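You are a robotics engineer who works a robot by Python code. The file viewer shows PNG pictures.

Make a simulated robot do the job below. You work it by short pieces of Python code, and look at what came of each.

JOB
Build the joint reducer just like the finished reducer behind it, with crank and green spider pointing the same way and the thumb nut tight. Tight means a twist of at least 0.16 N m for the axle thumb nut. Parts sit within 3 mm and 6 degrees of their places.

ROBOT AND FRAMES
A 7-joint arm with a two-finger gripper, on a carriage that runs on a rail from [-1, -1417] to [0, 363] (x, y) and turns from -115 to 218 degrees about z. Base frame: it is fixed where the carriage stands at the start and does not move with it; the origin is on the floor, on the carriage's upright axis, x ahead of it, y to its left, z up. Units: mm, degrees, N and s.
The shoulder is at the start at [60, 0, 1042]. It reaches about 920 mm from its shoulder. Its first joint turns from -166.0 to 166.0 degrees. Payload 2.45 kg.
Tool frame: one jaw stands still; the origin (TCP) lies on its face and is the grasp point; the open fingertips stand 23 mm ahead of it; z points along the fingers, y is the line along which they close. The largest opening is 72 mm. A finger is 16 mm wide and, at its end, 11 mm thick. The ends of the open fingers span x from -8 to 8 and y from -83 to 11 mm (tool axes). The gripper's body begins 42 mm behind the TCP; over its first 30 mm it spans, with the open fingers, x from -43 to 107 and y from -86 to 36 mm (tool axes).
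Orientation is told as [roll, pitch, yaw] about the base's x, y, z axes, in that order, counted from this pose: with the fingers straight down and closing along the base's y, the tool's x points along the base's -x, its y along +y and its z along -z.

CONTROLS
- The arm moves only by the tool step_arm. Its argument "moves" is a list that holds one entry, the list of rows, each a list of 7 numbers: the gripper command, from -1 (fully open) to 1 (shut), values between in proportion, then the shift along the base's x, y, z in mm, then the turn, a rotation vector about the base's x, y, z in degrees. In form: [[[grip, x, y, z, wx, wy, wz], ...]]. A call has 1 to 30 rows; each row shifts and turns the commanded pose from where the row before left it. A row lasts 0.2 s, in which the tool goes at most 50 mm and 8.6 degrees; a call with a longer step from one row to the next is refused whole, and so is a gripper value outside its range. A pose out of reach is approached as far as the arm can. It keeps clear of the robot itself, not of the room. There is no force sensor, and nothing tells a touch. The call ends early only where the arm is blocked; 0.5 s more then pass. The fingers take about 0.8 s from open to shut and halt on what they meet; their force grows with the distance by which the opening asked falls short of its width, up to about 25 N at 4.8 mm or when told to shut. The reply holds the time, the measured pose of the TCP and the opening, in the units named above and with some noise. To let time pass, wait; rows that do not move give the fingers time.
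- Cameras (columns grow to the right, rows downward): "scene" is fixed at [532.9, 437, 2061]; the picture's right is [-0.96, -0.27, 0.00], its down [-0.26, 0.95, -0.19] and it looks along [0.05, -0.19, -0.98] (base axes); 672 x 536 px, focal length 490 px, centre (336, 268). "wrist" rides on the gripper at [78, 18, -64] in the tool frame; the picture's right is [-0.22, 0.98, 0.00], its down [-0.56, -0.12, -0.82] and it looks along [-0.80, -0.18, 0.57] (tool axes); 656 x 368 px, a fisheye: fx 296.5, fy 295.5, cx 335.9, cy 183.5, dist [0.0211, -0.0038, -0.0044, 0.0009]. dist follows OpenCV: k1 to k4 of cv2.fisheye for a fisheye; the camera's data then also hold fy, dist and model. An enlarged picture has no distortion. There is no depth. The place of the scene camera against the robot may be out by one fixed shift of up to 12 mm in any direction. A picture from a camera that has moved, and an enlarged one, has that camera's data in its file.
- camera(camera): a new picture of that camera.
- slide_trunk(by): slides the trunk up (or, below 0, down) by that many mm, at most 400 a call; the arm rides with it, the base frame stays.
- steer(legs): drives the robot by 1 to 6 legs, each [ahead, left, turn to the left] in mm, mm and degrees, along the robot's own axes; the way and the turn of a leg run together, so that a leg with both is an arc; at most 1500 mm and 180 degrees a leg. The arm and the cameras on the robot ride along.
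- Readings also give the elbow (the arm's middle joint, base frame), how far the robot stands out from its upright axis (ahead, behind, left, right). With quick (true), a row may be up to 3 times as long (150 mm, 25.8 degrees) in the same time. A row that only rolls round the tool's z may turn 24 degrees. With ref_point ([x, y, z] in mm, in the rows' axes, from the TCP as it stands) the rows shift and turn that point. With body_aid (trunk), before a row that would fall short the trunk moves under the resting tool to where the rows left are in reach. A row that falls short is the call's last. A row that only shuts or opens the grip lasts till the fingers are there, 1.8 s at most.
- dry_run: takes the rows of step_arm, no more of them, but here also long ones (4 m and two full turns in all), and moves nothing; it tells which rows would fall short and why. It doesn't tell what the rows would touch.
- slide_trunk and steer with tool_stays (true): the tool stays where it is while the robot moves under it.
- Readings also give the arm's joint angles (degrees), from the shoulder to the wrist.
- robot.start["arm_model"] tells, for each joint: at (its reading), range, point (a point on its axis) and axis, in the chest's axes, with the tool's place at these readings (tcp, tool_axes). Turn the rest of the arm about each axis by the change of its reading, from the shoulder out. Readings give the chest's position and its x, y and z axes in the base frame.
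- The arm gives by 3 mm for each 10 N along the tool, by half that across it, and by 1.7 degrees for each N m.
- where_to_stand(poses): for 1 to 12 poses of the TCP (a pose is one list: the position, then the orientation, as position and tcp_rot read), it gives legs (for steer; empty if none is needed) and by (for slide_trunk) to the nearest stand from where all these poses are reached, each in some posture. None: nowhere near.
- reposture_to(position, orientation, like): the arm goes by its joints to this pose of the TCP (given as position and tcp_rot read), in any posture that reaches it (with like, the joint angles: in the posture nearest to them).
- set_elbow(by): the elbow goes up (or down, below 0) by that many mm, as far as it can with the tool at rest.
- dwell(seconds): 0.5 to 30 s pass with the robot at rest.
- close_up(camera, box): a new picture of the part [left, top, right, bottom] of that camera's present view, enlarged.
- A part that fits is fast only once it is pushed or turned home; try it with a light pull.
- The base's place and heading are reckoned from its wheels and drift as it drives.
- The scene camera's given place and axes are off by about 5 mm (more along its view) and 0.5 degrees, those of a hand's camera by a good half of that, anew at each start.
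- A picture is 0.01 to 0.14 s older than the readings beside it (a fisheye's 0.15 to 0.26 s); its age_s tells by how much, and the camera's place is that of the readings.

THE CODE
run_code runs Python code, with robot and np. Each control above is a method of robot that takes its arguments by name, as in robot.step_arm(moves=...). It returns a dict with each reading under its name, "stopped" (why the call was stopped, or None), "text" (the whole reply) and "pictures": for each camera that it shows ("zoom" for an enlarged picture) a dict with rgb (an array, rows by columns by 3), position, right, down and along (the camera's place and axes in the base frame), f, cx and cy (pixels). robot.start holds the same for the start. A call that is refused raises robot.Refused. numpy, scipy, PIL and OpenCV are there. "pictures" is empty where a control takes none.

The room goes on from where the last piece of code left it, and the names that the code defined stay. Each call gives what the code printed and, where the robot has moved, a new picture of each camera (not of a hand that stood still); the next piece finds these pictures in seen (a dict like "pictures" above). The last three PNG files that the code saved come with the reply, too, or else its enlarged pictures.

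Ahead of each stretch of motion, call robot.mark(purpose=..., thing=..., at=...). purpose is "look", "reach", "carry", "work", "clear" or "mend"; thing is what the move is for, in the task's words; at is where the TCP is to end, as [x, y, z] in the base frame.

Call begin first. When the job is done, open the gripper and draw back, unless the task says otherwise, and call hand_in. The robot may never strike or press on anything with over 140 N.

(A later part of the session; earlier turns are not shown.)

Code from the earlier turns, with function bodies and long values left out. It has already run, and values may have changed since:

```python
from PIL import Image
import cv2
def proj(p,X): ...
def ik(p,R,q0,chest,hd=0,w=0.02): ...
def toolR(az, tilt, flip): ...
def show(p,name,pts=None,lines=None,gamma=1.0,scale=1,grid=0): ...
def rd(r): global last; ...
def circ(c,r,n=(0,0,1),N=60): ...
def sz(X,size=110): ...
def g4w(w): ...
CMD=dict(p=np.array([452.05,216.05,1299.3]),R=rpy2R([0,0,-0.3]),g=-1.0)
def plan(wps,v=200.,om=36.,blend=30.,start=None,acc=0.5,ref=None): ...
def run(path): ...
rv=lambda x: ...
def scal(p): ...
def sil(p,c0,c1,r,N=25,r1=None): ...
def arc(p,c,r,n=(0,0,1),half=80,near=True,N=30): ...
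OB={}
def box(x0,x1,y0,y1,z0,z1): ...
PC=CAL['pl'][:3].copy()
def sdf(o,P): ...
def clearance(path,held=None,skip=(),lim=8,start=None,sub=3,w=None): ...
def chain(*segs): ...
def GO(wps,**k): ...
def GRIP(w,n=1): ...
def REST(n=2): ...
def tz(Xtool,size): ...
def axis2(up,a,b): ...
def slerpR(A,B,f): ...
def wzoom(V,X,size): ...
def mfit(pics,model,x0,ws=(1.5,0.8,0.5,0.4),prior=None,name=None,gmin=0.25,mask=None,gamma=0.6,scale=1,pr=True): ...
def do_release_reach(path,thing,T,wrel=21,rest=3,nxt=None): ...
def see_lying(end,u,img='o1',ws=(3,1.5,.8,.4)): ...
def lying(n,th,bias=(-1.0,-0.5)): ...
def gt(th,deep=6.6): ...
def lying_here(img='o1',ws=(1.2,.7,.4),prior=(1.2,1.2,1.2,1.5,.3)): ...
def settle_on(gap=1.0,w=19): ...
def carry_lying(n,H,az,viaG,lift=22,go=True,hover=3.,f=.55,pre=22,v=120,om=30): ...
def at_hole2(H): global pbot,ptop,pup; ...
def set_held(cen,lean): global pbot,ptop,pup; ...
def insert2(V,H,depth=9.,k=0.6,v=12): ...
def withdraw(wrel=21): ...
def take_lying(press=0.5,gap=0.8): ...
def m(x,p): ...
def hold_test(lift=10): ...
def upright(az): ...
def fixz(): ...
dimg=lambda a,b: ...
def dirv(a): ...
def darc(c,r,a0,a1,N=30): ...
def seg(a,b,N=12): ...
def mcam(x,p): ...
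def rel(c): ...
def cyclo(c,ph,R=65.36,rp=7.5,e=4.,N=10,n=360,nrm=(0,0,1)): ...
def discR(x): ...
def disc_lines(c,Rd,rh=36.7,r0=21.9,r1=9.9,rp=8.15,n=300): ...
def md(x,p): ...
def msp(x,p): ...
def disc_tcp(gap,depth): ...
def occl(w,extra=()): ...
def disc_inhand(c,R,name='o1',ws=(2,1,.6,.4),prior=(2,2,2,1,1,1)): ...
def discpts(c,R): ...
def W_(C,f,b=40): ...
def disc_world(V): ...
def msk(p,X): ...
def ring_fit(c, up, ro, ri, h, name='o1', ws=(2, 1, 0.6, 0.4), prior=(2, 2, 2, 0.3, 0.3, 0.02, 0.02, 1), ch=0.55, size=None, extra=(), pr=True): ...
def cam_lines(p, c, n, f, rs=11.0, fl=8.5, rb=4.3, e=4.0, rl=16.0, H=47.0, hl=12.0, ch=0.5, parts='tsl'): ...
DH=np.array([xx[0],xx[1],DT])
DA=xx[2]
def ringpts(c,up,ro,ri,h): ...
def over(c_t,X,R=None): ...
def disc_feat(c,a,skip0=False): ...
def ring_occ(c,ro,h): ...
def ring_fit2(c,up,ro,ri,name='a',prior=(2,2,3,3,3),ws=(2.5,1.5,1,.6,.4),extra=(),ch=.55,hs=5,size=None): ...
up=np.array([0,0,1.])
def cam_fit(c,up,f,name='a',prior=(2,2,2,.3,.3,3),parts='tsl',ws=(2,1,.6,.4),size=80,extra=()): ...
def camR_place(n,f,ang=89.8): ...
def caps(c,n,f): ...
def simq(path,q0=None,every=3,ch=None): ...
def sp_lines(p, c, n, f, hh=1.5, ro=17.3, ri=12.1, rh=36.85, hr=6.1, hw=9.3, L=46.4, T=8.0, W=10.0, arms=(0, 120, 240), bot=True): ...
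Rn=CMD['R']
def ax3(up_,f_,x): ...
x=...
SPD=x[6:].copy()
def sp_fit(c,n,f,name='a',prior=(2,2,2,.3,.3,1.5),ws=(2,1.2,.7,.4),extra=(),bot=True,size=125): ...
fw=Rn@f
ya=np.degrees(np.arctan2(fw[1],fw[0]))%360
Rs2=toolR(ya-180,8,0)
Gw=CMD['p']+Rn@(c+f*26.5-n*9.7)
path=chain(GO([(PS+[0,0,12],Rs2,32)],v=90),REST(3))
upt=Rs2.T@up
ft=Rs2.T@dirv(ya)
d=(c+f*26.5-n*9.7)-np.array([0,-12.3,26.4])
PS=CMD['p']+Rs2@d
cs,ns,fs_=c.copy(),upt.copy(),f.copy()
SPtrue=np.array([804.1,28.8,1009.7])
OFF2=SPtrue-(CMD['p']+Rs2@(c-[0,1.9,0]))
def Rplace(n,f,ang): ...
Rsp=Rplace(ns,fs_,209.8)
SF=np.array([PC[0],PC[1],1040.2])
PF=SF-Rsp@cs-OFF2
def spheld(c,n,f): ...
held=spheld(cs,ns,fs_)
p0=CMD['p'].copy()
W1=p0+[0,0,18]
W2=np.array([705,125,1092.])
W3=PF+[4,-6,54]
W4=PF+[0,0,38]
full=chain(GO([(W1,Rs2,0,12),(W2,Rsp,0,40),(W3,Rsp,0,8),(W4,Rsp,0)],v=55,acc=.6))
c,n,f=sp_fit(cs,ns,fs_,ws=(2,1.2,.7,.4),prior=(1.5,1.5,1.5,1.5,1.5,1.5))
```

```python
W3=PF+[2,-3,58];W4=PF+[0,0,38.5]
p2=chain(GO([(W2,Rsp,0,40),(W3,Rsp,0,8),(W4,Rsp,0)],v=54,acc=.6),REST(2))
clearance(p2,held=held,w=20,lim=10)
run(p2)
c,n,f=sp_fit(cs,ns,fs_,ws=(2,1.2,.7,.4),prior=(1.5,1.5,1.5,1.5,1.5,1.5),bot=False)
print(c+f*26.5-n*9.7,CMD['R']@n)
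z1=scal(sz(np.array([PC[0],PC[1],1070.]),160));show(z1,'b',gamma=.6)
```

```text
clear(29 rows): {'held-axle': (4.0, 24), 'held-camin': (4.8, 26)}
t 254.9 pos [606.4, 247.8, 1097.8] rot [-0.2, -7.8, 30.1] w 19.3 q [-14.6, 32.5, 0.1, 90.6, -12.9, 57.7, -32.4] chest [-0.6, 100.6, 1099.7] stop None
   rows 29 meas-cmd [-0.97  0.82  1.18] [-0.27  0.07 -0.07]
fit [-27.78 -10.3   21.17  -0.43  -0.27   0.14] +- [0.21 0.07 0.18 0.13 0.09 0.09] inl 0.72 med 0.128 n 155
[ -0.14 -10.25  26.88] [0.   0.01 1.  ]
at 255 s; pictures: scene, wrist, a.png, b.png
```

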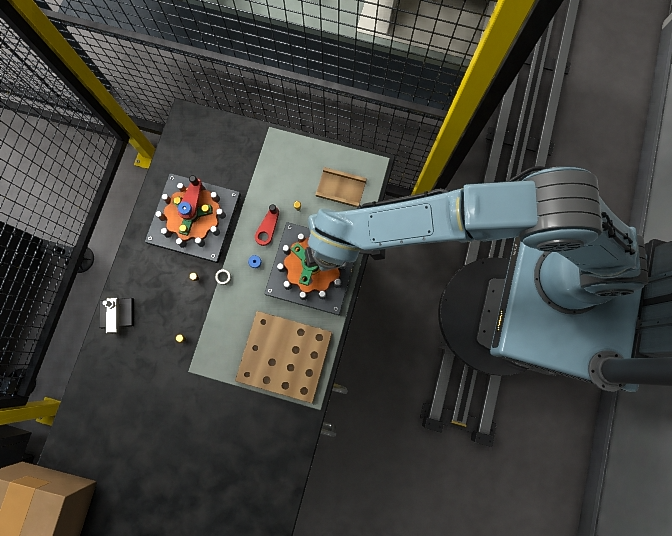

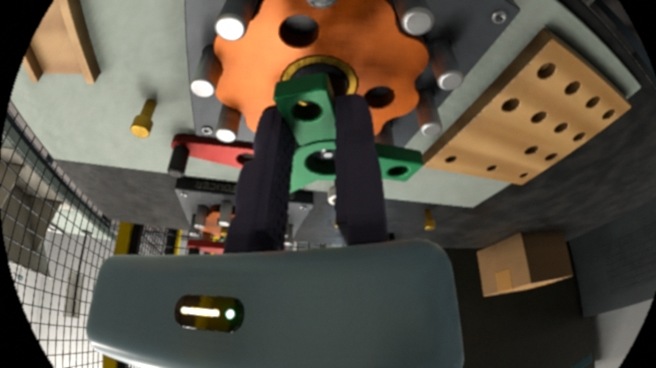

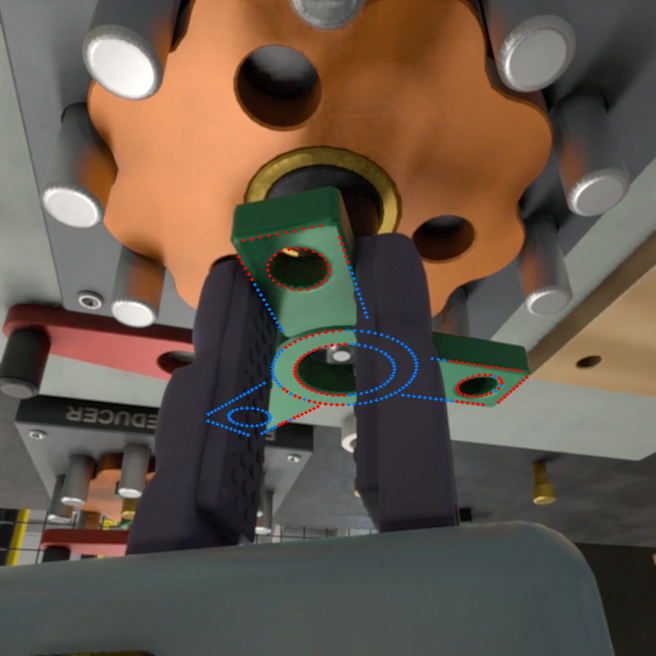

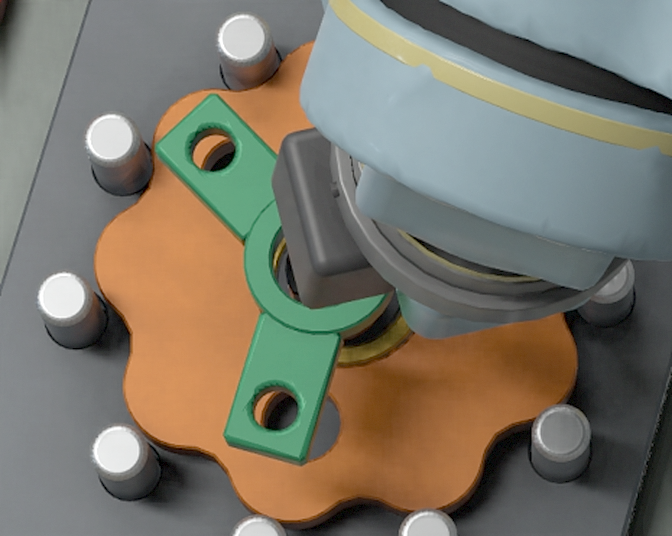

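```python
def spocc(c,n,f):
    s0=np.cross(n,f);return [('l',c-n*5,c-n*5+(f*np.cos(np.radians(a))+s0*np.sin(np.radians(a)))*42,12.5) for a in(0,120,240)]+[('l',c-n*4,c-n*5,19)]
OFF=np.array([-1.5,-.8,-.5])
V=locate6(img='c',held=spocc(c,n,f),extra=dict(**disc_feat(DH+[0,.4,0],DA,True)),skip=('s0','s1','s2','s3'),ws=(3,2,1.5,1,.6,.4),rp=.2)
Cw=V['p']+V['R']@c;fw=V['R']@f;print(Cw,V['R']@n,np.degrees(np.arctan2(fw[1],fw[0]))%360)
zw=wzoom(V,Cw+fw*8,125);zw['w']=1
def msk(p,X):
    if p.get('w'):
        pt=dict(position=V['R'].T@(np.array(p['position'])-V['p']));return occl(last['width'])(pt,(X-V['p'])@V['R'])
    uv=proj(p,X);m=np.zeros((536,672),np.uint8);cv2.fillPoly(m,[np.array([[268,125],[272,200],[296,316],[400,300],[672,350],[672,0],[300,0]])],1)
    return m[np.clip(uv[:,1].astype(int),0,535),np.clip(uv[:,0].astype(int),0,671)]>0
n0=V['R']@n
x=mfit([zw,z1],lambda x,p:sp_lines(p,x[:3],*ax3(n0,fw,x[3:6]),*SPD,bot=False),np.r_[Cw,0,0,0],ws=(2,1.2,.7,.4),prior=(2,2,2,1,1,1),name='a',mask=msk,gamma=.7)
nw,fw2=ax3(n0,fw,x[3:6]);print(x[:3],nw,np.degrees(np.arctan2(fw2[1],fw2[0]))%360,'bottom',x[:3]-nw*9.5)
```

```text
fit [-0.63 -0.19 -0.33  0.13 -0.06 -0.08] +- [0.05 0.05 0.05 0.03 0.04 0.02] inl 0.80 med 0.088 n 411
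    ['h90', 'h126', 'h162', 'h234', 'h270', 'h306', 'q0', 'd0', 'd1', 'd2', 'd3', 'd4', 'dh0', 'dh2'] true-cmd [-1.97 -0.36 -1.01] read-true [1.1  1.13 1.06]
[ 636.93  252.88 1078.49] [0.   0.01 1.  ] 209.7990587789806
fit [ 638.14  252.62 1077.87   -0.5     0.33   -0.85] +- [0.03 0.03 0.04 0.09 0.1  0.04] inl 0.60 med 0.157 n 315
[ 638.14  252.62 1077.87] [-0.    0.02  1.  ] 208.9486989094267 bottom [ 638.19  252.46 1068.37]
at 255 s; pictures: c.png, a.png
```

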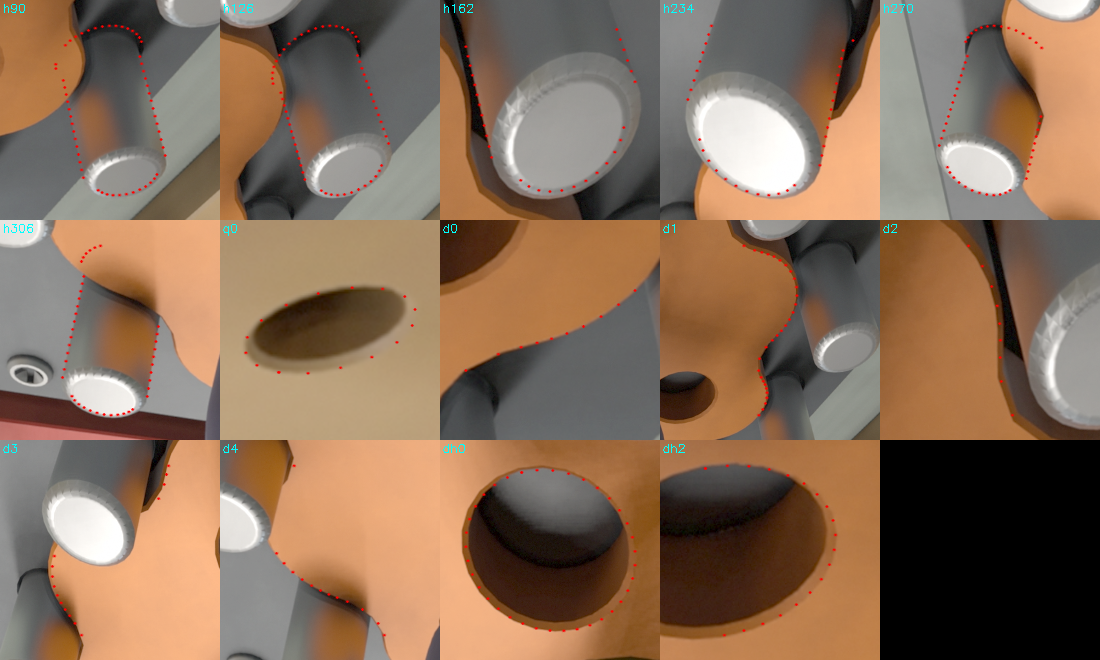

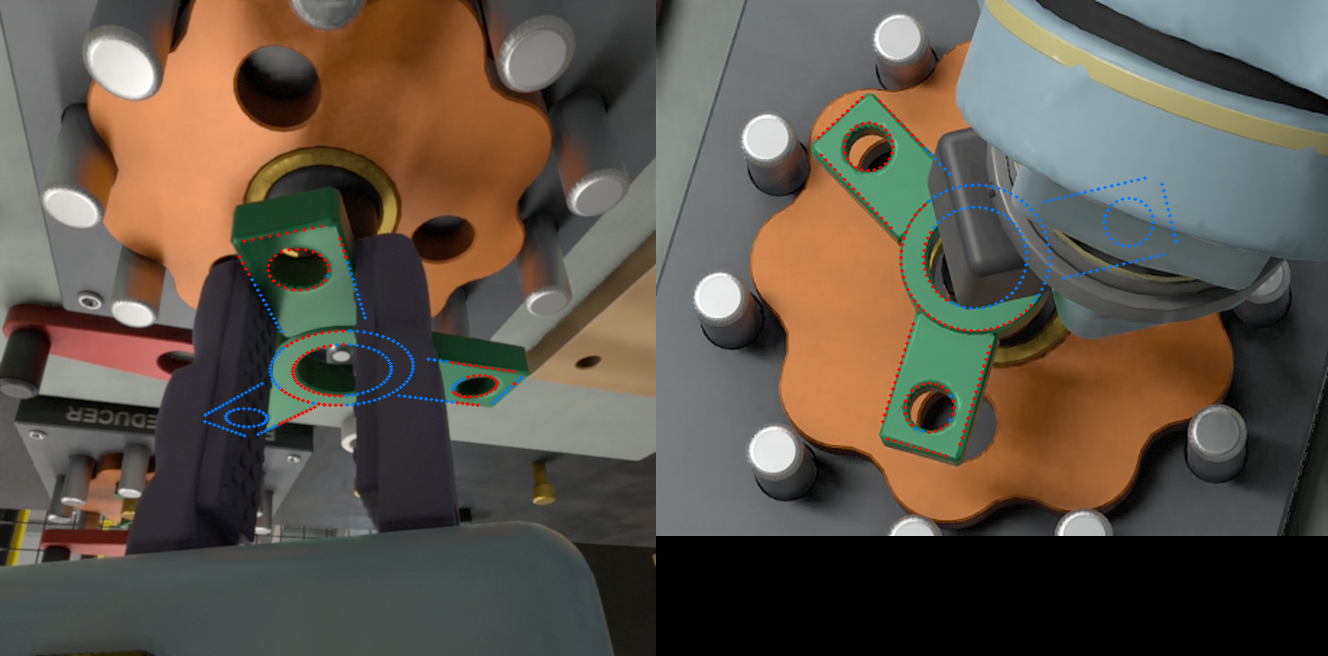

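```python
x=mfit(z1,lambda x,p:sp_lines(p,np.array([x[0],x[1],1078.]),up,dirv(x[2]),*SPD,bot=False)[:2],[638.,252.7,209.5],ws=(1.2,.7,.4),prior=(2,2,1),mask=msk)
x=mfit(z1,lambda x,p:sp_lines(p,np.array([x[0],x[1],1078.]),up,dirv(x[2]),*SPD[:4],x[3],x[4],x[5],bot=False),[638.,252.7,209.5,5.9,9.4,46.5],ws=(1.2,.7,.4),prior=(2,2,1,.5,.5,.5),mask=msk,name='b')
z=wzoom(V,np.array([PC[0],PC[1],1077.]),50)
Cw2=np.array([x[0],x[1],1078.])
show(z,'a',gamma=.7,lines=[circ([PC[0],PC[1],1075.7],2.3)]+sp_lines(z,Cw2,up,dirv(x[2]),*SPD,bot=False))
```

```text
fit [637.87 252.72 209.5 ] +- [0.04 0.04 0.75] inl 0.93 med 0.024 n 46
fit [637.89 252.72 208.8    5.79   9.53  47.  ] +- [0.03 0.03 0.05 0.05 0.03 0.06] inl 0.77 med 0.050 n 169
at 255 s; pictures: b.png, a.png
```

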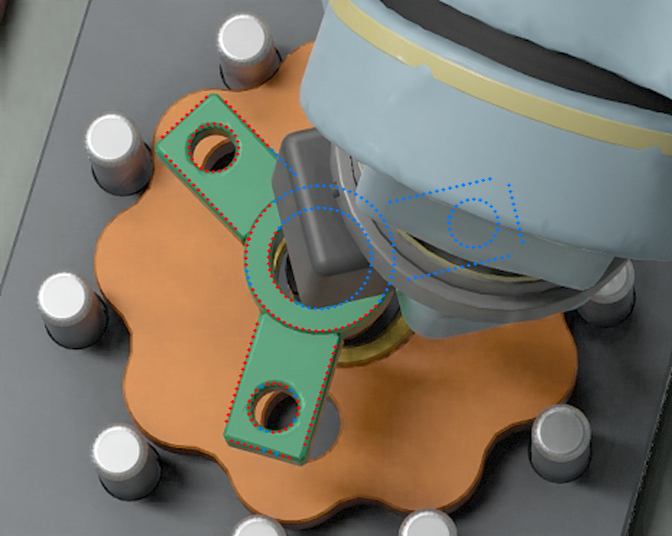

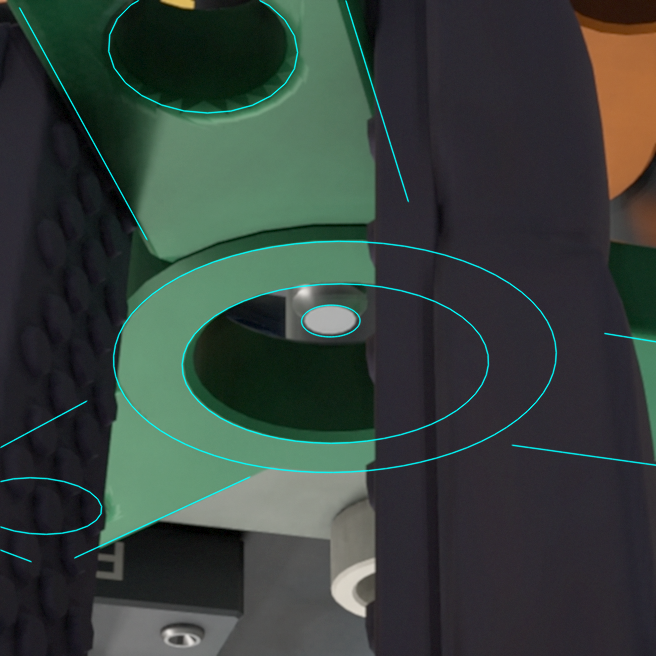

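```python
csp=V['R'].T@(Cw2-V['p']);print(csp)
Rn=rv(np.array([.4,0,.7]))@CMD['R'];P=CMD['p']+(CMD['R']-Rn)@csp+[-1.75,-.85,-2.2]
run(chain(GO([(P,Rn,0)],v=15,om=5),REST(2)))
def sp_check(name='b'):
    global V
    V=locate6(held=spocc(csp,ns,fs_),extra=dict(**disc_feat(DH+[0,.4,0],DA,True)),skip=('s0','s1','s2','s3'),ws=(2,1.5,1,.6,.4),rp=.15,d0=(-.5,0,-.3))
    Cw=V['p']+V['R']@csp;print('by hand camera',Cw)
    z1=scal(sz(np.array([PC[0],PC[1],Cw[2]]),160))
    def mk(p,X):
        q=(X-V['p'])@V['R'];o=V['R'].T@(np.array(p['position'])-V['p']);d=o-q;d/=np.linalg.norm(d,axis=1)[:,None]
        ln=(q[None]+np.linspace(2,260,130)[:,None,None]*d[None]).reshape(-1,3)
        oc=[box(-9,9,-.5,15,-42,24),box(-9,9,-35,-19,-42,24),box(-23,23,-86,26,-76,-42),box(-45,-20,-32,20,-100,-46),('c',np.zeros(2),45,-236,-76)]
        return np.min([sdf(b,ln) for b in oc],0).reshape(130,-1).min(0)<1
    x=mfit(z1,lambda x,p:sp_lines(p,np.array([x[0],x[1],Cw[2]]),up,dirv(x[2]),*SPD[:4],5.79,9.53,47.,bot=False),[Cw[0],Cw[1],209.6],ws=(1.5,1,.7,.4),prior=(2,2,1),mask=mk,name=name)
    return Cw,x
Cw,x=sp_check()
```

```text
[-28.46 -10.91  21.76]
t 256.2 pos [604.7, 247.7, 1093.9] rot [0.2, -7.9, 30.8] w 19.3 q [-13.9, 32.4, 0.7, 91.1, -12.4, 57.3, -33.5] chest [-0.7, 100.6, 1099.7] stop None
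   rows 6 meas-cmd [-1.    2.09 -0.47] [-0.28  0.18 -0.01]
fit [ 0.11  0.14  0.45  0.07 -0.07 -0.05] +- [0.05 0.05 0.05 0.03 0.04 0.02] inl 0.81 med 0.094 n 428
    ['h90', 'h126', 'h162', 'h234', 'h270', 'h306', 'q0', 'd0', 'd1', 'd2', 'd3', 'd4', 'dh0', 'dh2'] true-cmd [-2.03  0.28 -0.69] read-true [0.54 1.1  0.41]
by hand camera [ 636.02  252.58 1076.03]
fit [635.79 252.46 209.65] +- [0.03 0.04 0.06] inl 0.73 med 0.094 n 153
at 256 s; pictures: scene, wrist, b.png
```

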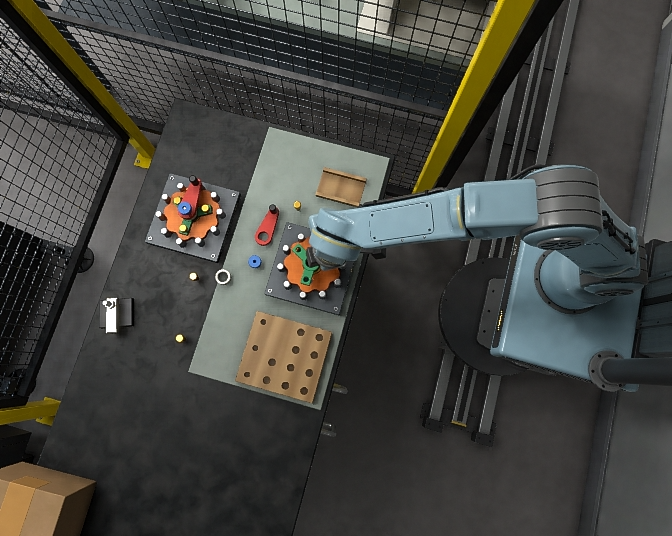

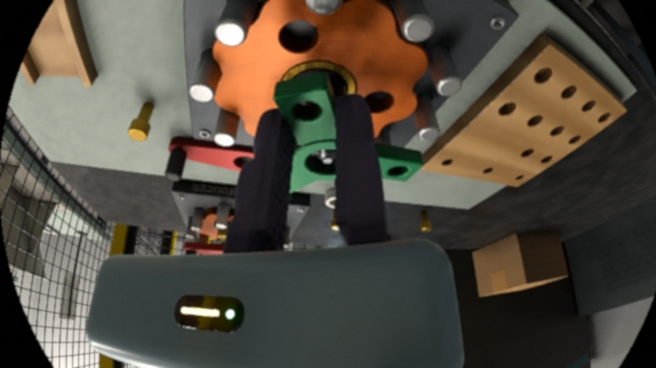

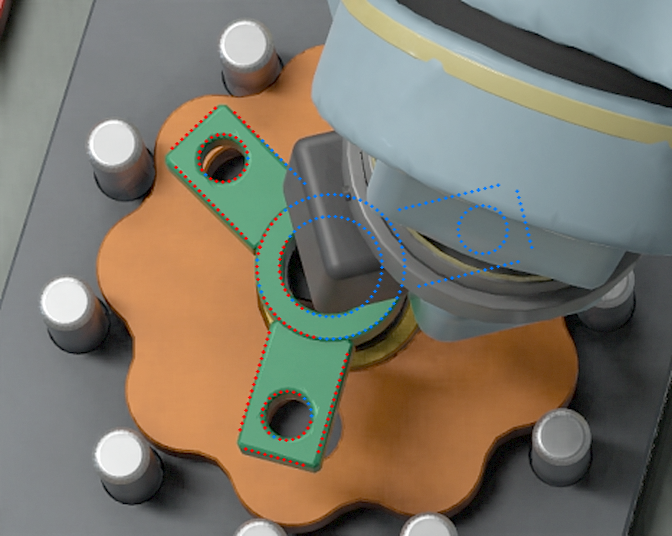

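```python
P=CMD['p']+[.15,-.65,0]
run(chain(GO([(P+[0,0,-.7],Rn,0,.5),(P+[0,0,-9],Rn,0)],v=16),REST(2)))
Cw,x=sp_check()
c,n,f=sp_fit(csp,ns,fs_,ws=(1.5,1,.7,.4),prior=(.5,.5,.5,1.5,1.5,1.5),bot=False);print(V['R']@n)
```

```text
t 257.9 pos [604.2, 247.3, 1086.4] rot [0.2, -7.9, 30.8] w 19.3 q [-13.8, 32.9, 0.8, 91.8, -11.9, 55.8, -33.1] chest [-0.6, 100.6, 1099.7] stop None
   rows 8 meas-cmd [-1.65  2.34  1.03] [-0.28  0.18 -0.01]
fit [ 0.36  0.01 -0.03  0.13 -0.01 -0.01] +- [0.04 0.04 0.05 0.03 0.04 0.02] inl 0.77 med 0.100 n 447
    ['h90', 'h126', 'h162', 'h198', 'h234', 'h270', 'h306', 'q0', 'd0', 'd1', 'd2', 'd3', 'd4', 'dh0', 'dh2'] true-cmd [-2.1   0.31 -0.57] read-true [-0.03  1.38  1.48]
by hand camera [ 636.08  251.98 1067.13]
fit [635.81 252.05 209.61] +- [0.03 0.04 0.06] inl 0.76 med 0.081 n 151
fit [-28.44 -10.61  21.75  -0.25   0.25  -0.04] +- [0.19 0.06 0.16 0.11 0.09 0.09] inl 0.67 med 0.134 n 156
[ 0.01 -0.01  1.  ]
at 258 s; pictures: scene, wrist, b.png, a.png
```

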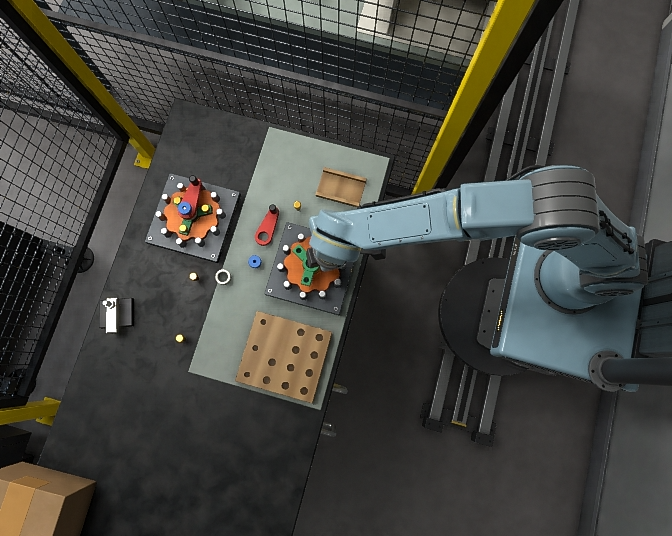

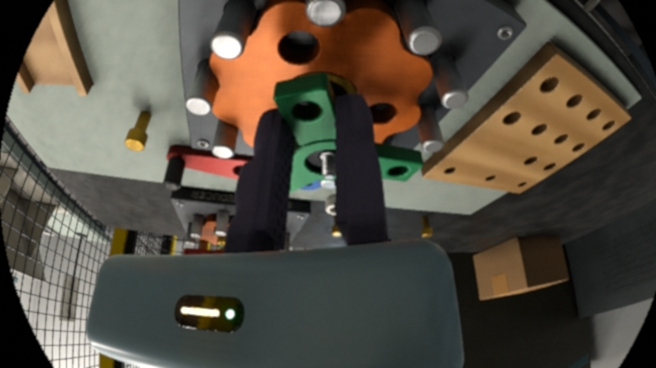

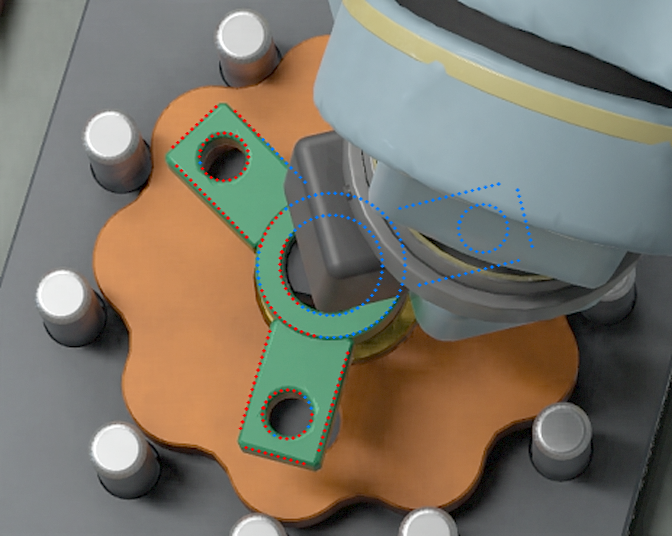

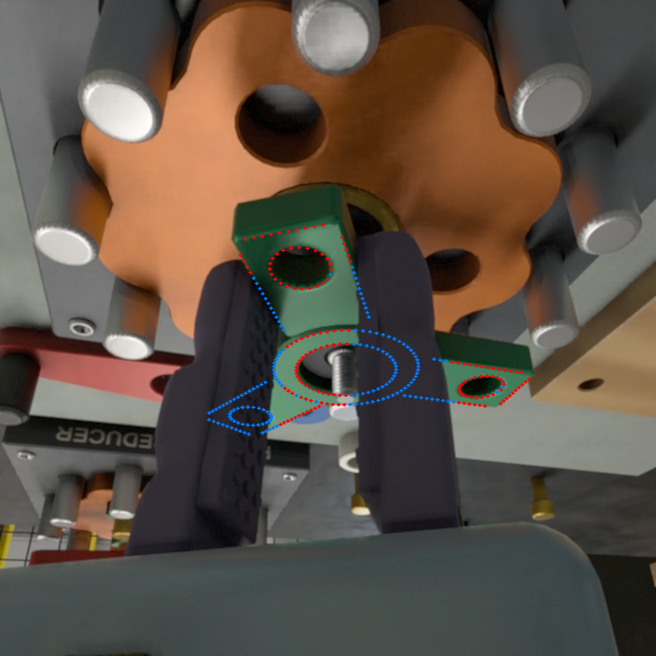

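```python
P=CMD['p']+[.1,-.15,-26.6]
run(chain(GO([(P,Rn,0)],v=22),REST(2)))
Cw,x=sp_check()
c,n,f=sp_fit(csp,ns,fs_,ws=(1.5,1,.7,.4),prior=(.5,.5,.5,1.5,1.5,1.5),bot=False);print(V['R']@n)
```

```text
t 260.2 pos [605.3, 246.6, 1058.2] rot [0.2, -7.9, 30.8] w 19.3 q [-13.5, 34.8, 1.0, 93.8, -10.6, 51.1, -32.1] chest [-0.6, 100.7, 1099.7] stop None
   rows 11 meas-cmd [-0.65  1.79 -0.57] [-0.28  0.18 -0.01]
fit [-0.18 -0.22 -0.83  0.09 -0.18  0.01] +- [0.03 0.02 0.04 0.02 0.03 0.02] inl 0.72 med 0.102 n 399
    ['h90', 'h126', 'h162', 'h198', 'h234', 'h270', 'h306', 'q0', 'd1', 'd2', 'd3', 'd4'] true-cmd [-2.47 -0.56 -2.  ] read-true [0.69 0.99 1.65]
by hand camera [ 635.85  251.04 1039.2 ]
fit [635.61 251.14 209.7 ] +- [0.03 0.04 0.06] inl 0.77 med 0.097 n 149
fit [-28.49 -10.68  21.77  -0.21   0.42  -0.13] +- [0.19 0.06 0.17 0.11 0.1  0.1 ] inl 0.65 med 0.125 n 151
[ 0.01 -0.01  1.  ]
at 260 s; pictures: scene, wrist, b.png, a.png
```

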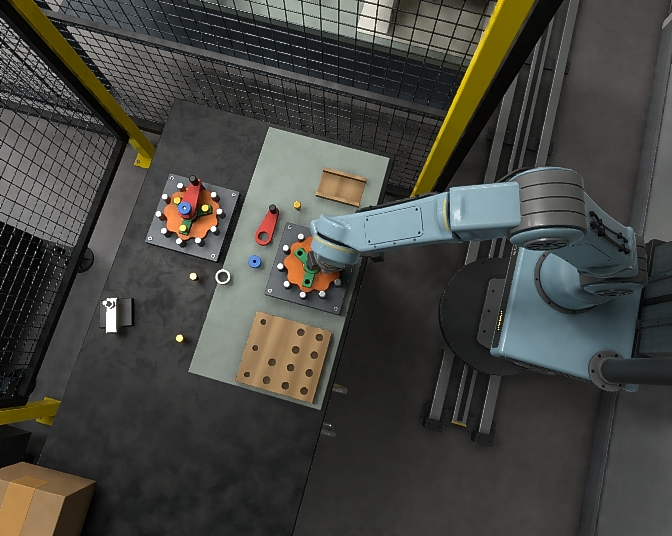

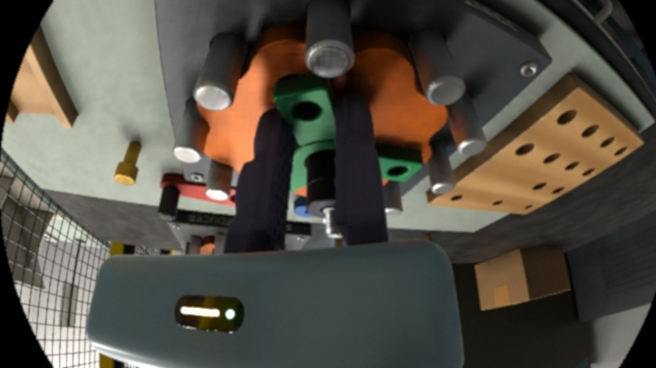

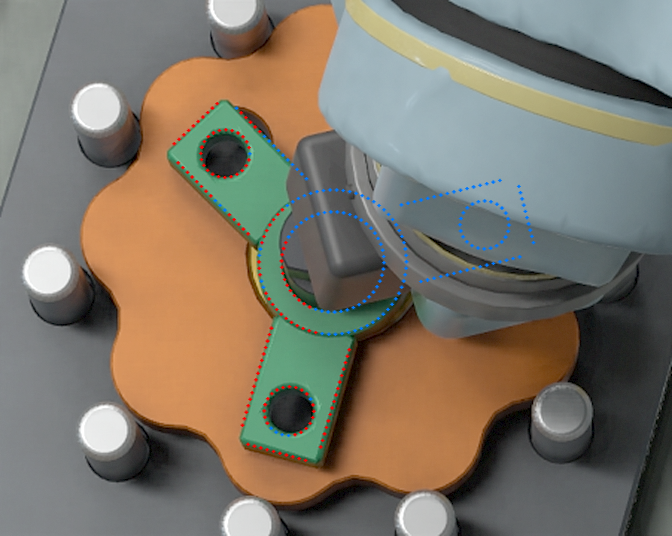

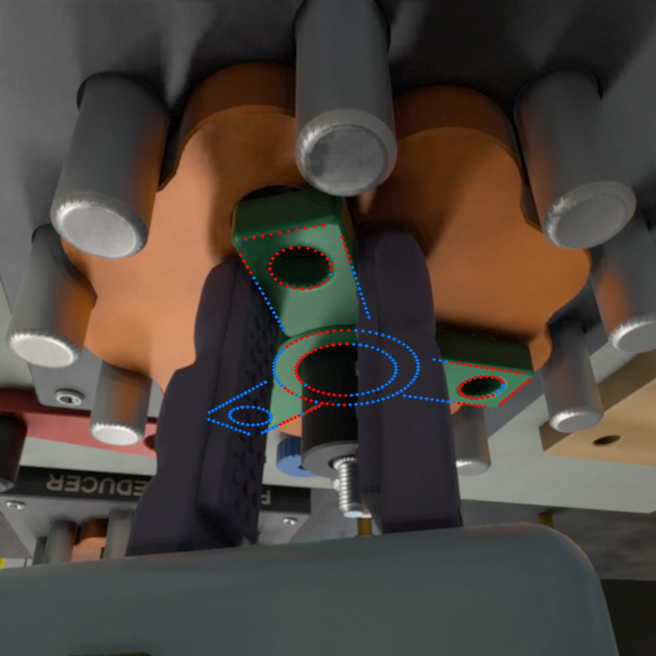

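```python
OFF=np.array([-2.2,-0.2,-1.0])
for a in(90,210,330):OB['sp%d'%a]=('l',np.r_[PC[:2],1030]+dirv(a)*10,np.r_[PC[:2],1030]+dirv(a)*39,10.)
OB['sphub']=('c',PC[:2].copy(),18,1030.,1040.5)
def yl(p,c,n,rh=7.,hh=10.,rs=5.,L=28.,ch=.6,parts='ths'):
    o=[]
    if 't' in parts:o+=[circ(c,rh-ch,n,N=40)]
    if 'h' in parts:o+=sil(p,c-n*1.2,c-n*(hh-1.2),rh,N=10)+[arc(p,c-n*(hh-ch),rh,n,half=75,N=24)]
    if 's' in parts:o+=sil(p,c-n*(hh+5.5),c-n*(L-1.5),rs,N=12)+[arc(p,c-n*(L-ch),rs,n,half=70,N=20)]
    return o
ims=[];YP={}
for k,X in(('y1',[705.2,127.6,1028]),('y2',[875.36,338.03,1022.4]),('y3',[861.17,470.04,1022.4])):
    z=scal(sz(np.array(X)-[0,0,10],60));
    x=mfit(z,lambda x,p:yl(p,np.array([x[0],x[1],X[2]]),up,rh=x[2],hh=x[3],parts='th'),[X[0],X[1],7.2,10],prior=(2,2,.5,1.5),name='t',gamma=.7);YP[k]=np.array([x[0],x[1],X[2]])
    ims.append(np.array(Image.open('t.png')))
Image.fromarray(np.hstack(ims)).resize((1500,399)).save('a.png')
for k,az0 in(('y2',-2),('y3',8)):
    for tl in(20,23,26,29):
        R_=toolR(az0,tl,0);P=YP[k]-[0,0,5]-R_@np.array([0,-9,17.])
        q,e,er=ik(P+[0,0,15],R_,np.array([0,55,0,55,-15,60,-20.]),np.array([0,361,1100.]),w=0.05);print(k,tl,q.round(0),round(e,1))
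```

```text
fit [705.5  127.68   7.48  13.07] +- [0.04 0.06 0.03 0.32] inl 0.81 med 0.102 n 75
fit [875.26 338.4    7.14  13.71] +- [0.04 0.04 0.03 0.22] inl 0.80 med 0.052 n 84
fit [860.72 470.2    7.17   7.78] +- [0.04 0.04 0.03 0.85] inl 0.60 med 0.103 n 84
y2 20 [  0.  76.  -4.  12. -20.  83. -23.] 16.7
y2 23 [  0.  76.  -4.  12. -19.  80. -22.] 9.5
y2 26 [  0.  75.  -3.  13. -19.  77. -21.] 2.2
y2 29 [  0.  69.  -2.  28. -16.  63. -16.] 0.1
y3 20 [ -9.  75.  -4.  12. -20.  84. -24.] 11.3
y3 23 [ -9.  75.  -3.  13. -20.  81. -23.] 4.0
y3 26 [ -9.  70.  -1.  25. -18.  69. -19.] 0.1
y3 29 [ -9.  66.  -0.  35. -16.  58. -15.] 0.0
at 260 s; pictures: t.png, a.png
```

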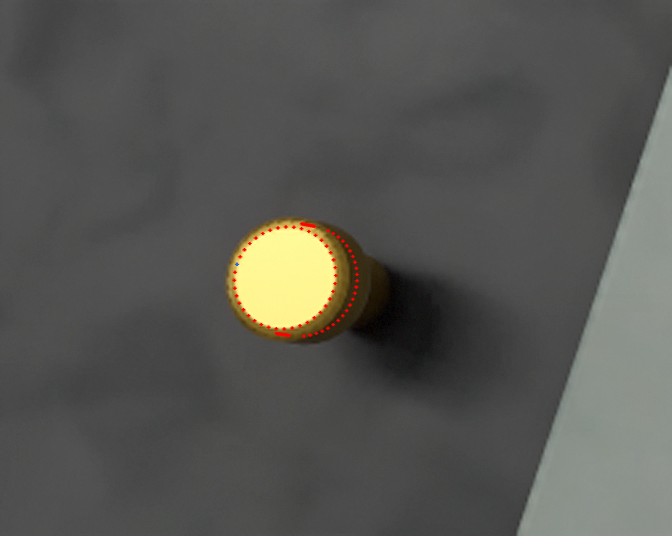

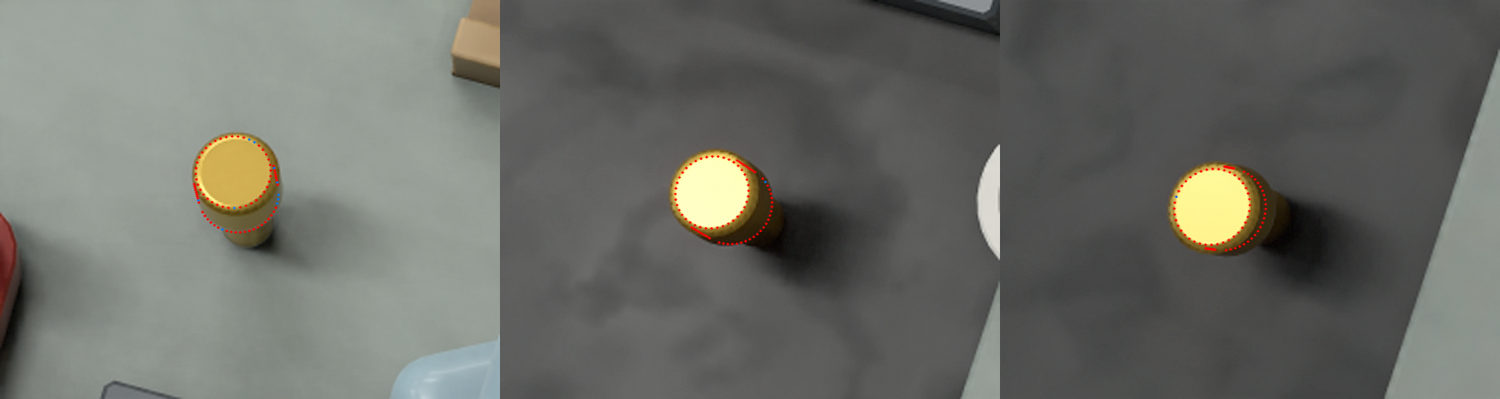

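```python
Ry=toolR(55,0,0)
PG=over(np.array([0,-10.3,11.5]),YP['y1'],Ry)
p0=CMD['p'].copy();R0_=CMD['R'];ey=R0_[:,1]
st=dict(CMD);st['g']=g4w(26)
path=plan([(p0+ey*2.5+[0,0,2],R0_,26,2),(p0+ey*2.5+[0,0,28],R0_,26,12),(np.array([630,195,1090.]),slerpR(R0_,Ry,.4),26,25),(PG+[-6,10,36],Ry,26,15),(PG+[0,0,20],Ry,26)],v=140,om=36,start=st,acc=.6)
clearance(path,start=st,lim=12);simq(path)
do_release_reach(path,'green spider',PG,wrel=26,rest=3,nxt='yellow pin')
ct=Ry.T@(YP['y1']-CMD['p']-OFF);z=tz(ct+[0,0,14],50);upt=Ry.T@up
x=mfit(z,lambda x,p:yl(p,x[:3],upt,rh=x[3],hh=x[4],rs=x[5],L=x[6]),np.r_[ct,7.8,12,5,28],ws=(3,2,1,.6,.4),prior=(2,2,.7,.5,2,.3,1),name='a',gamma=.7,mask=occl(26))
z1=scal(sz(np.array([PC[0],PC[1],1040.]),160));show(z1,'b',gamma=.6)
```

```text
clear(10 rows): {'ffix-sp210': (0.8, 0), 'ffix-sphub': (2.8, 0), 'fmov-disc': (4.6, 0), 'ffix-disc': (4.9, 0), 'fmov-sphub': (4.9, 0), 'fmov-sp210': (5.9, 0), 'fmov-ringin': (6.3, 0), 'ffix-ringin': (6.7, 0), 'ffix-y1': (7.1, 9), 'ffix-camin': (8.1, 2), 'fmov-camin': (11.6, 1)}
[[  0 -13  35   1  94 -11  51 -32   0]
 [  3  -9  35   2  88 -15  61 -44   0]
 [  6  -3  44   4  71 -23  75 -66   0]
 [  9  -1  49   4  66 -25  78 -72   0]]
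t 260.8 pos [605.3, 246.5, 1058.2] rot [0.2, -7.9, 30.8] w 26.4 q [-13.5, 34.8, 1.0, 93.8, -10.6, 51.2, -32.1] chest [-0.7, 100.6, 1099.7] stop None
   rows 1 meas-cmd [-0.65  1.69 -0.57] [-0.28  0.18 -0.01]
t 263.5 pos [697.3, 135.0, 1060.5] rot [-0.1, 0.0, 55.2] w 26.4 q [-1.0, 48.2, 4.4, 66.4, -25.6, 77.4, -71.6] chest [-0.6, 100.6, 1099.7] stop None
   rows 13 meas-cmd [-1.96  1.21  0.  ] [-0.06 -0.08  0.2 ]
fit [-2.49 -8.91 31.02  8.12 10.5   5.02 29.67] +- [0.4  0.13 0.49 0.06 0.17 0.05 0.21] inl 0.90 med 0.028 n 105
at 264 s; pictures: scene, wrist, a.png, b.png
```

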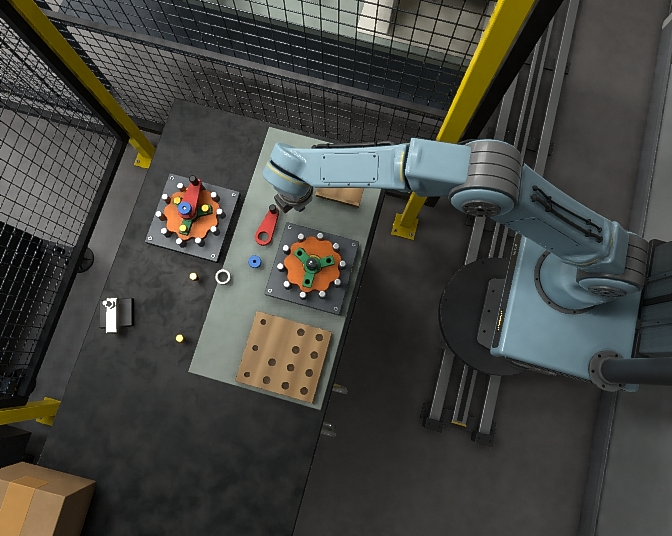

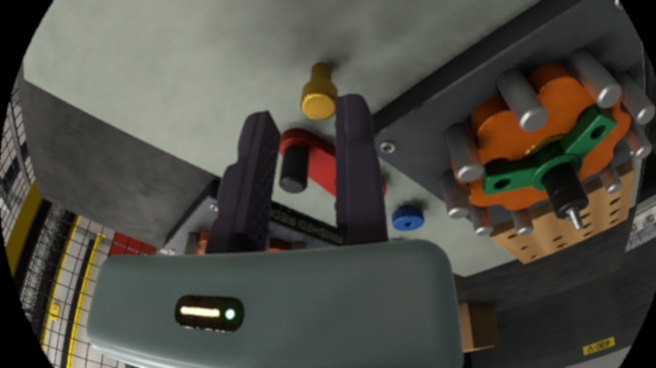

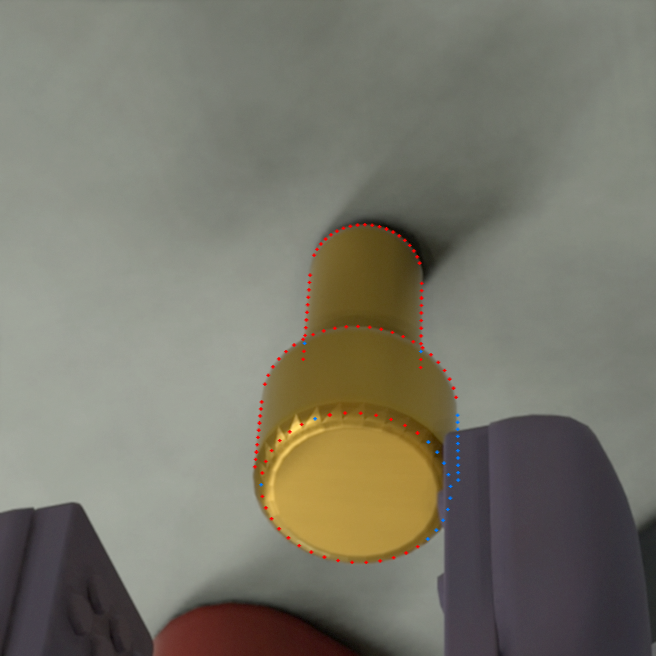

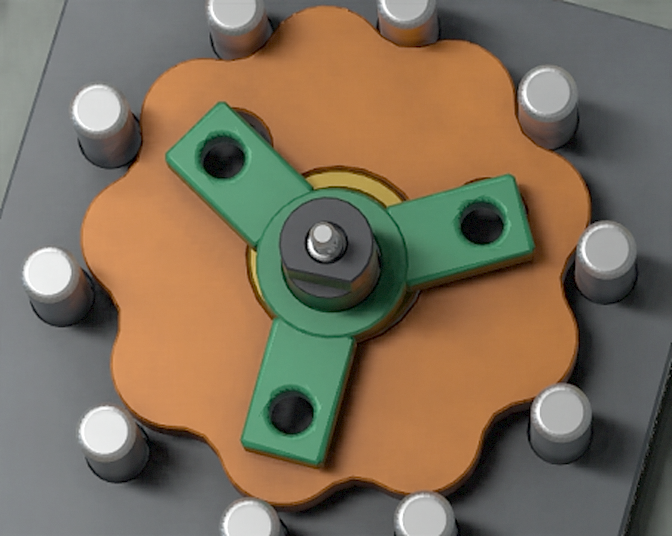

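```python
xs=mfit(z1,lambda x,p:sp_lines(p,np.array([x[0],x[1],1039.3]),up,dirv(x[2]),*SPD[:3],x[3],x[4],9.53,47.,bot=False)[:1]+sp_lines(p,np.array([x[0],x[1],1039.3]),up,dirv(x[2]),*SPD[:3],x[3],x[4],9.53,47.,bot=False)[2:],[635.8,251.3,209.7,36.8,5.8],ws=(1.5,1,.7,.4),prior=(2,2,1,.3,.5),name='b')
SPW=np.array([xs[0],xs[1],1039.3]);SPH=xs[2]
xh=mfit(z1,lambda x,p:[circ(np.array([x[0],x[1],1038.5])+dirv(x[2]+a)*x[3],x[4],N=40) for a in(0,120,240)],[xs[0],xs[1],xs[2],36.8,5.3],ws=(.8,.5,.3),prior=(2,2,1,.3,.5),name='c')
def yl(p,c,n,rt=6.4,rh=8.,hh=11.,rs=5.,L=30.5,parts='ths'):
    o=[]
    if 't' in parts:o+=[circ(c,rt,n,N=40)]
    if 'h' in parts:o+=sil(p,c-n*2.2,c-n*(hh-1.5),rh,N=10)+[arc(p,c-n*(hh-1.),rh,n,half=75,N=24)]
    if 's' in parts:o+=sil(p,c-n*(hh+6.5),c-n*(L-1.5),rs,N=12)+[arc(p,c-n*(L-.6),rs,n,half=70,N=20)]
    return o
x=mfit(z,lambda x,p:yl(p,x[:3],upt,*x[3:]),np.r_[-2.2,-8.8,30.2,6.4,8,11.5,5,30.5],ws=(1,.6,.4),prior=(2,2,2,.5,.02,2,.02,2),name='a',gamma=.7,mask=occl(26))
print(CMD['p']+OFF+Ry@x[:3])
```

```text
fit [635.8  251.2  210.18  36.98   5.67] +- [0.02 0.03 0.05 0.06 0.05] inl 0.70 med 0.095 n 225
fit [635.92 251.07 210.87  36.77   5.41] +- [0.05 0.03 0.06 0.04 0.03] inl 0.74 med 0.116 n 114
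fit [-2.08 -8.79 30.2   6.48  8.   11.3   5.   29.86] +- [0.41 0.14 0.51 0.05 0.01 0.16 0.01 0.23] inl 0.95 med 0.032 n 111
[ 705.45  130.25 1029.3 ]
at 264 s; pictures: b.png, c.png, a.png
```

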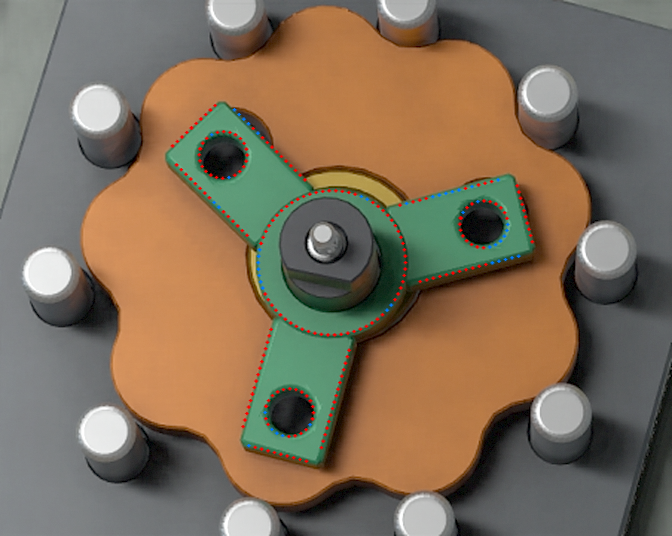

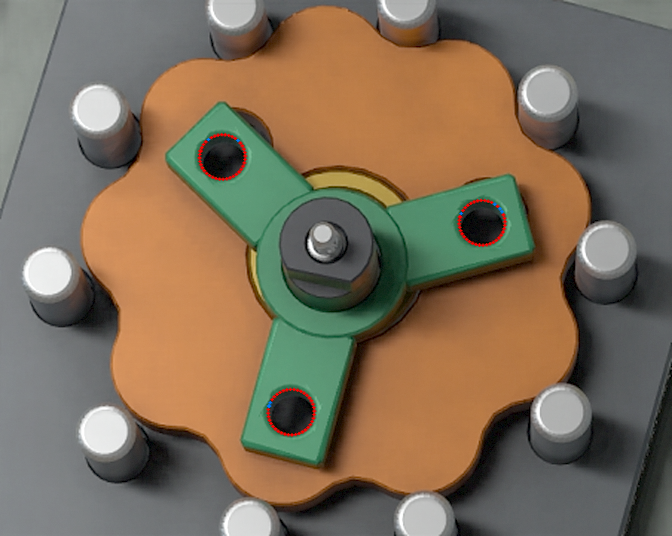

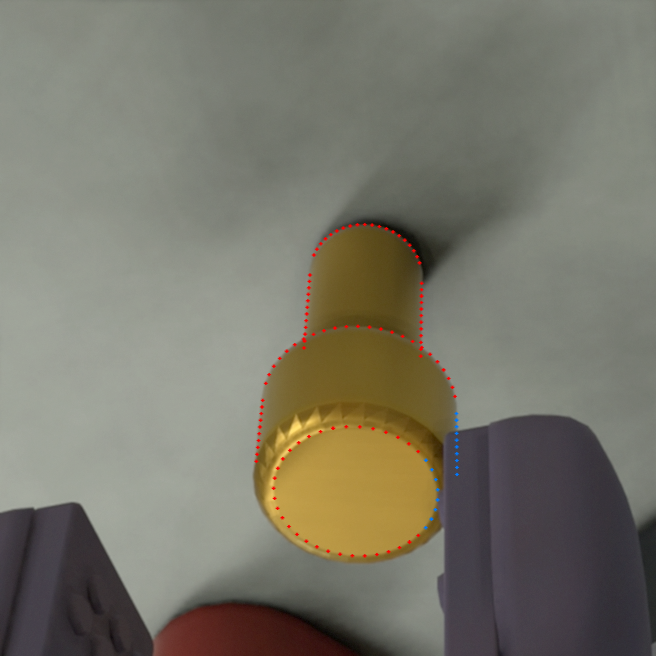

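```python
YD=x[3:].copy();YD[-1]=30.
def y_fit(c,n,name='a',prior=(2,2,2,.3,.3),ws=(2,1,.6,.4),parts='ths'):
    z=tz(c-n*13,52)
    x=mfit(z,lambda x,p:yl(p,x[:3],axis2(n,x[3],x[4]),*YD,parts=parts),np.r_[c,0,0],ws=ws,prior=prior,name=name,gamma=.7,mask=occl(last['width']));return x[:3],axis2(n,x[3],x[4])
d=x[:3]-np.array([0,-10.,12.4]);PG=CMD['p']+Ry@d
robot.mark(purpose='reach',thing='yellow pin',at=[float(v) for v in PG])
run(chain(GO([(np.r_[PG[:2],PG[2]+13],Ry,26,4),(PG,Ry,26)],v=55),REST(1),GRIP(0),REST(1)))
c,n=y_fit(np.array([0,-8.4,12.4]),upt,prior=(2,1,2,2,2));print(Ry@n)
```

```text
t 265.6 pos [698.4, 137.4, 1043.5] rot [0.0, 0.0, 55.2] w 14.5 q [-1.1, 49.3, 4.6, 67.3, -24.9, 74.8, -70.3] chest [-0.7, 100.6, 1099.7] stop None
   rows 8 meas-cmd [-1.06  1.21  0.8 ] [0.  0.  0.2]
fit [-0.03 -8.08 12.23  0.46  0.13] +- [0.27 0.12 0.3  0.22 0.22] inl 0.91 med 0.024 n 78
[-0.   -0.01  1.  ]
at 266 s; pictures: scene, wrist, a.png
```

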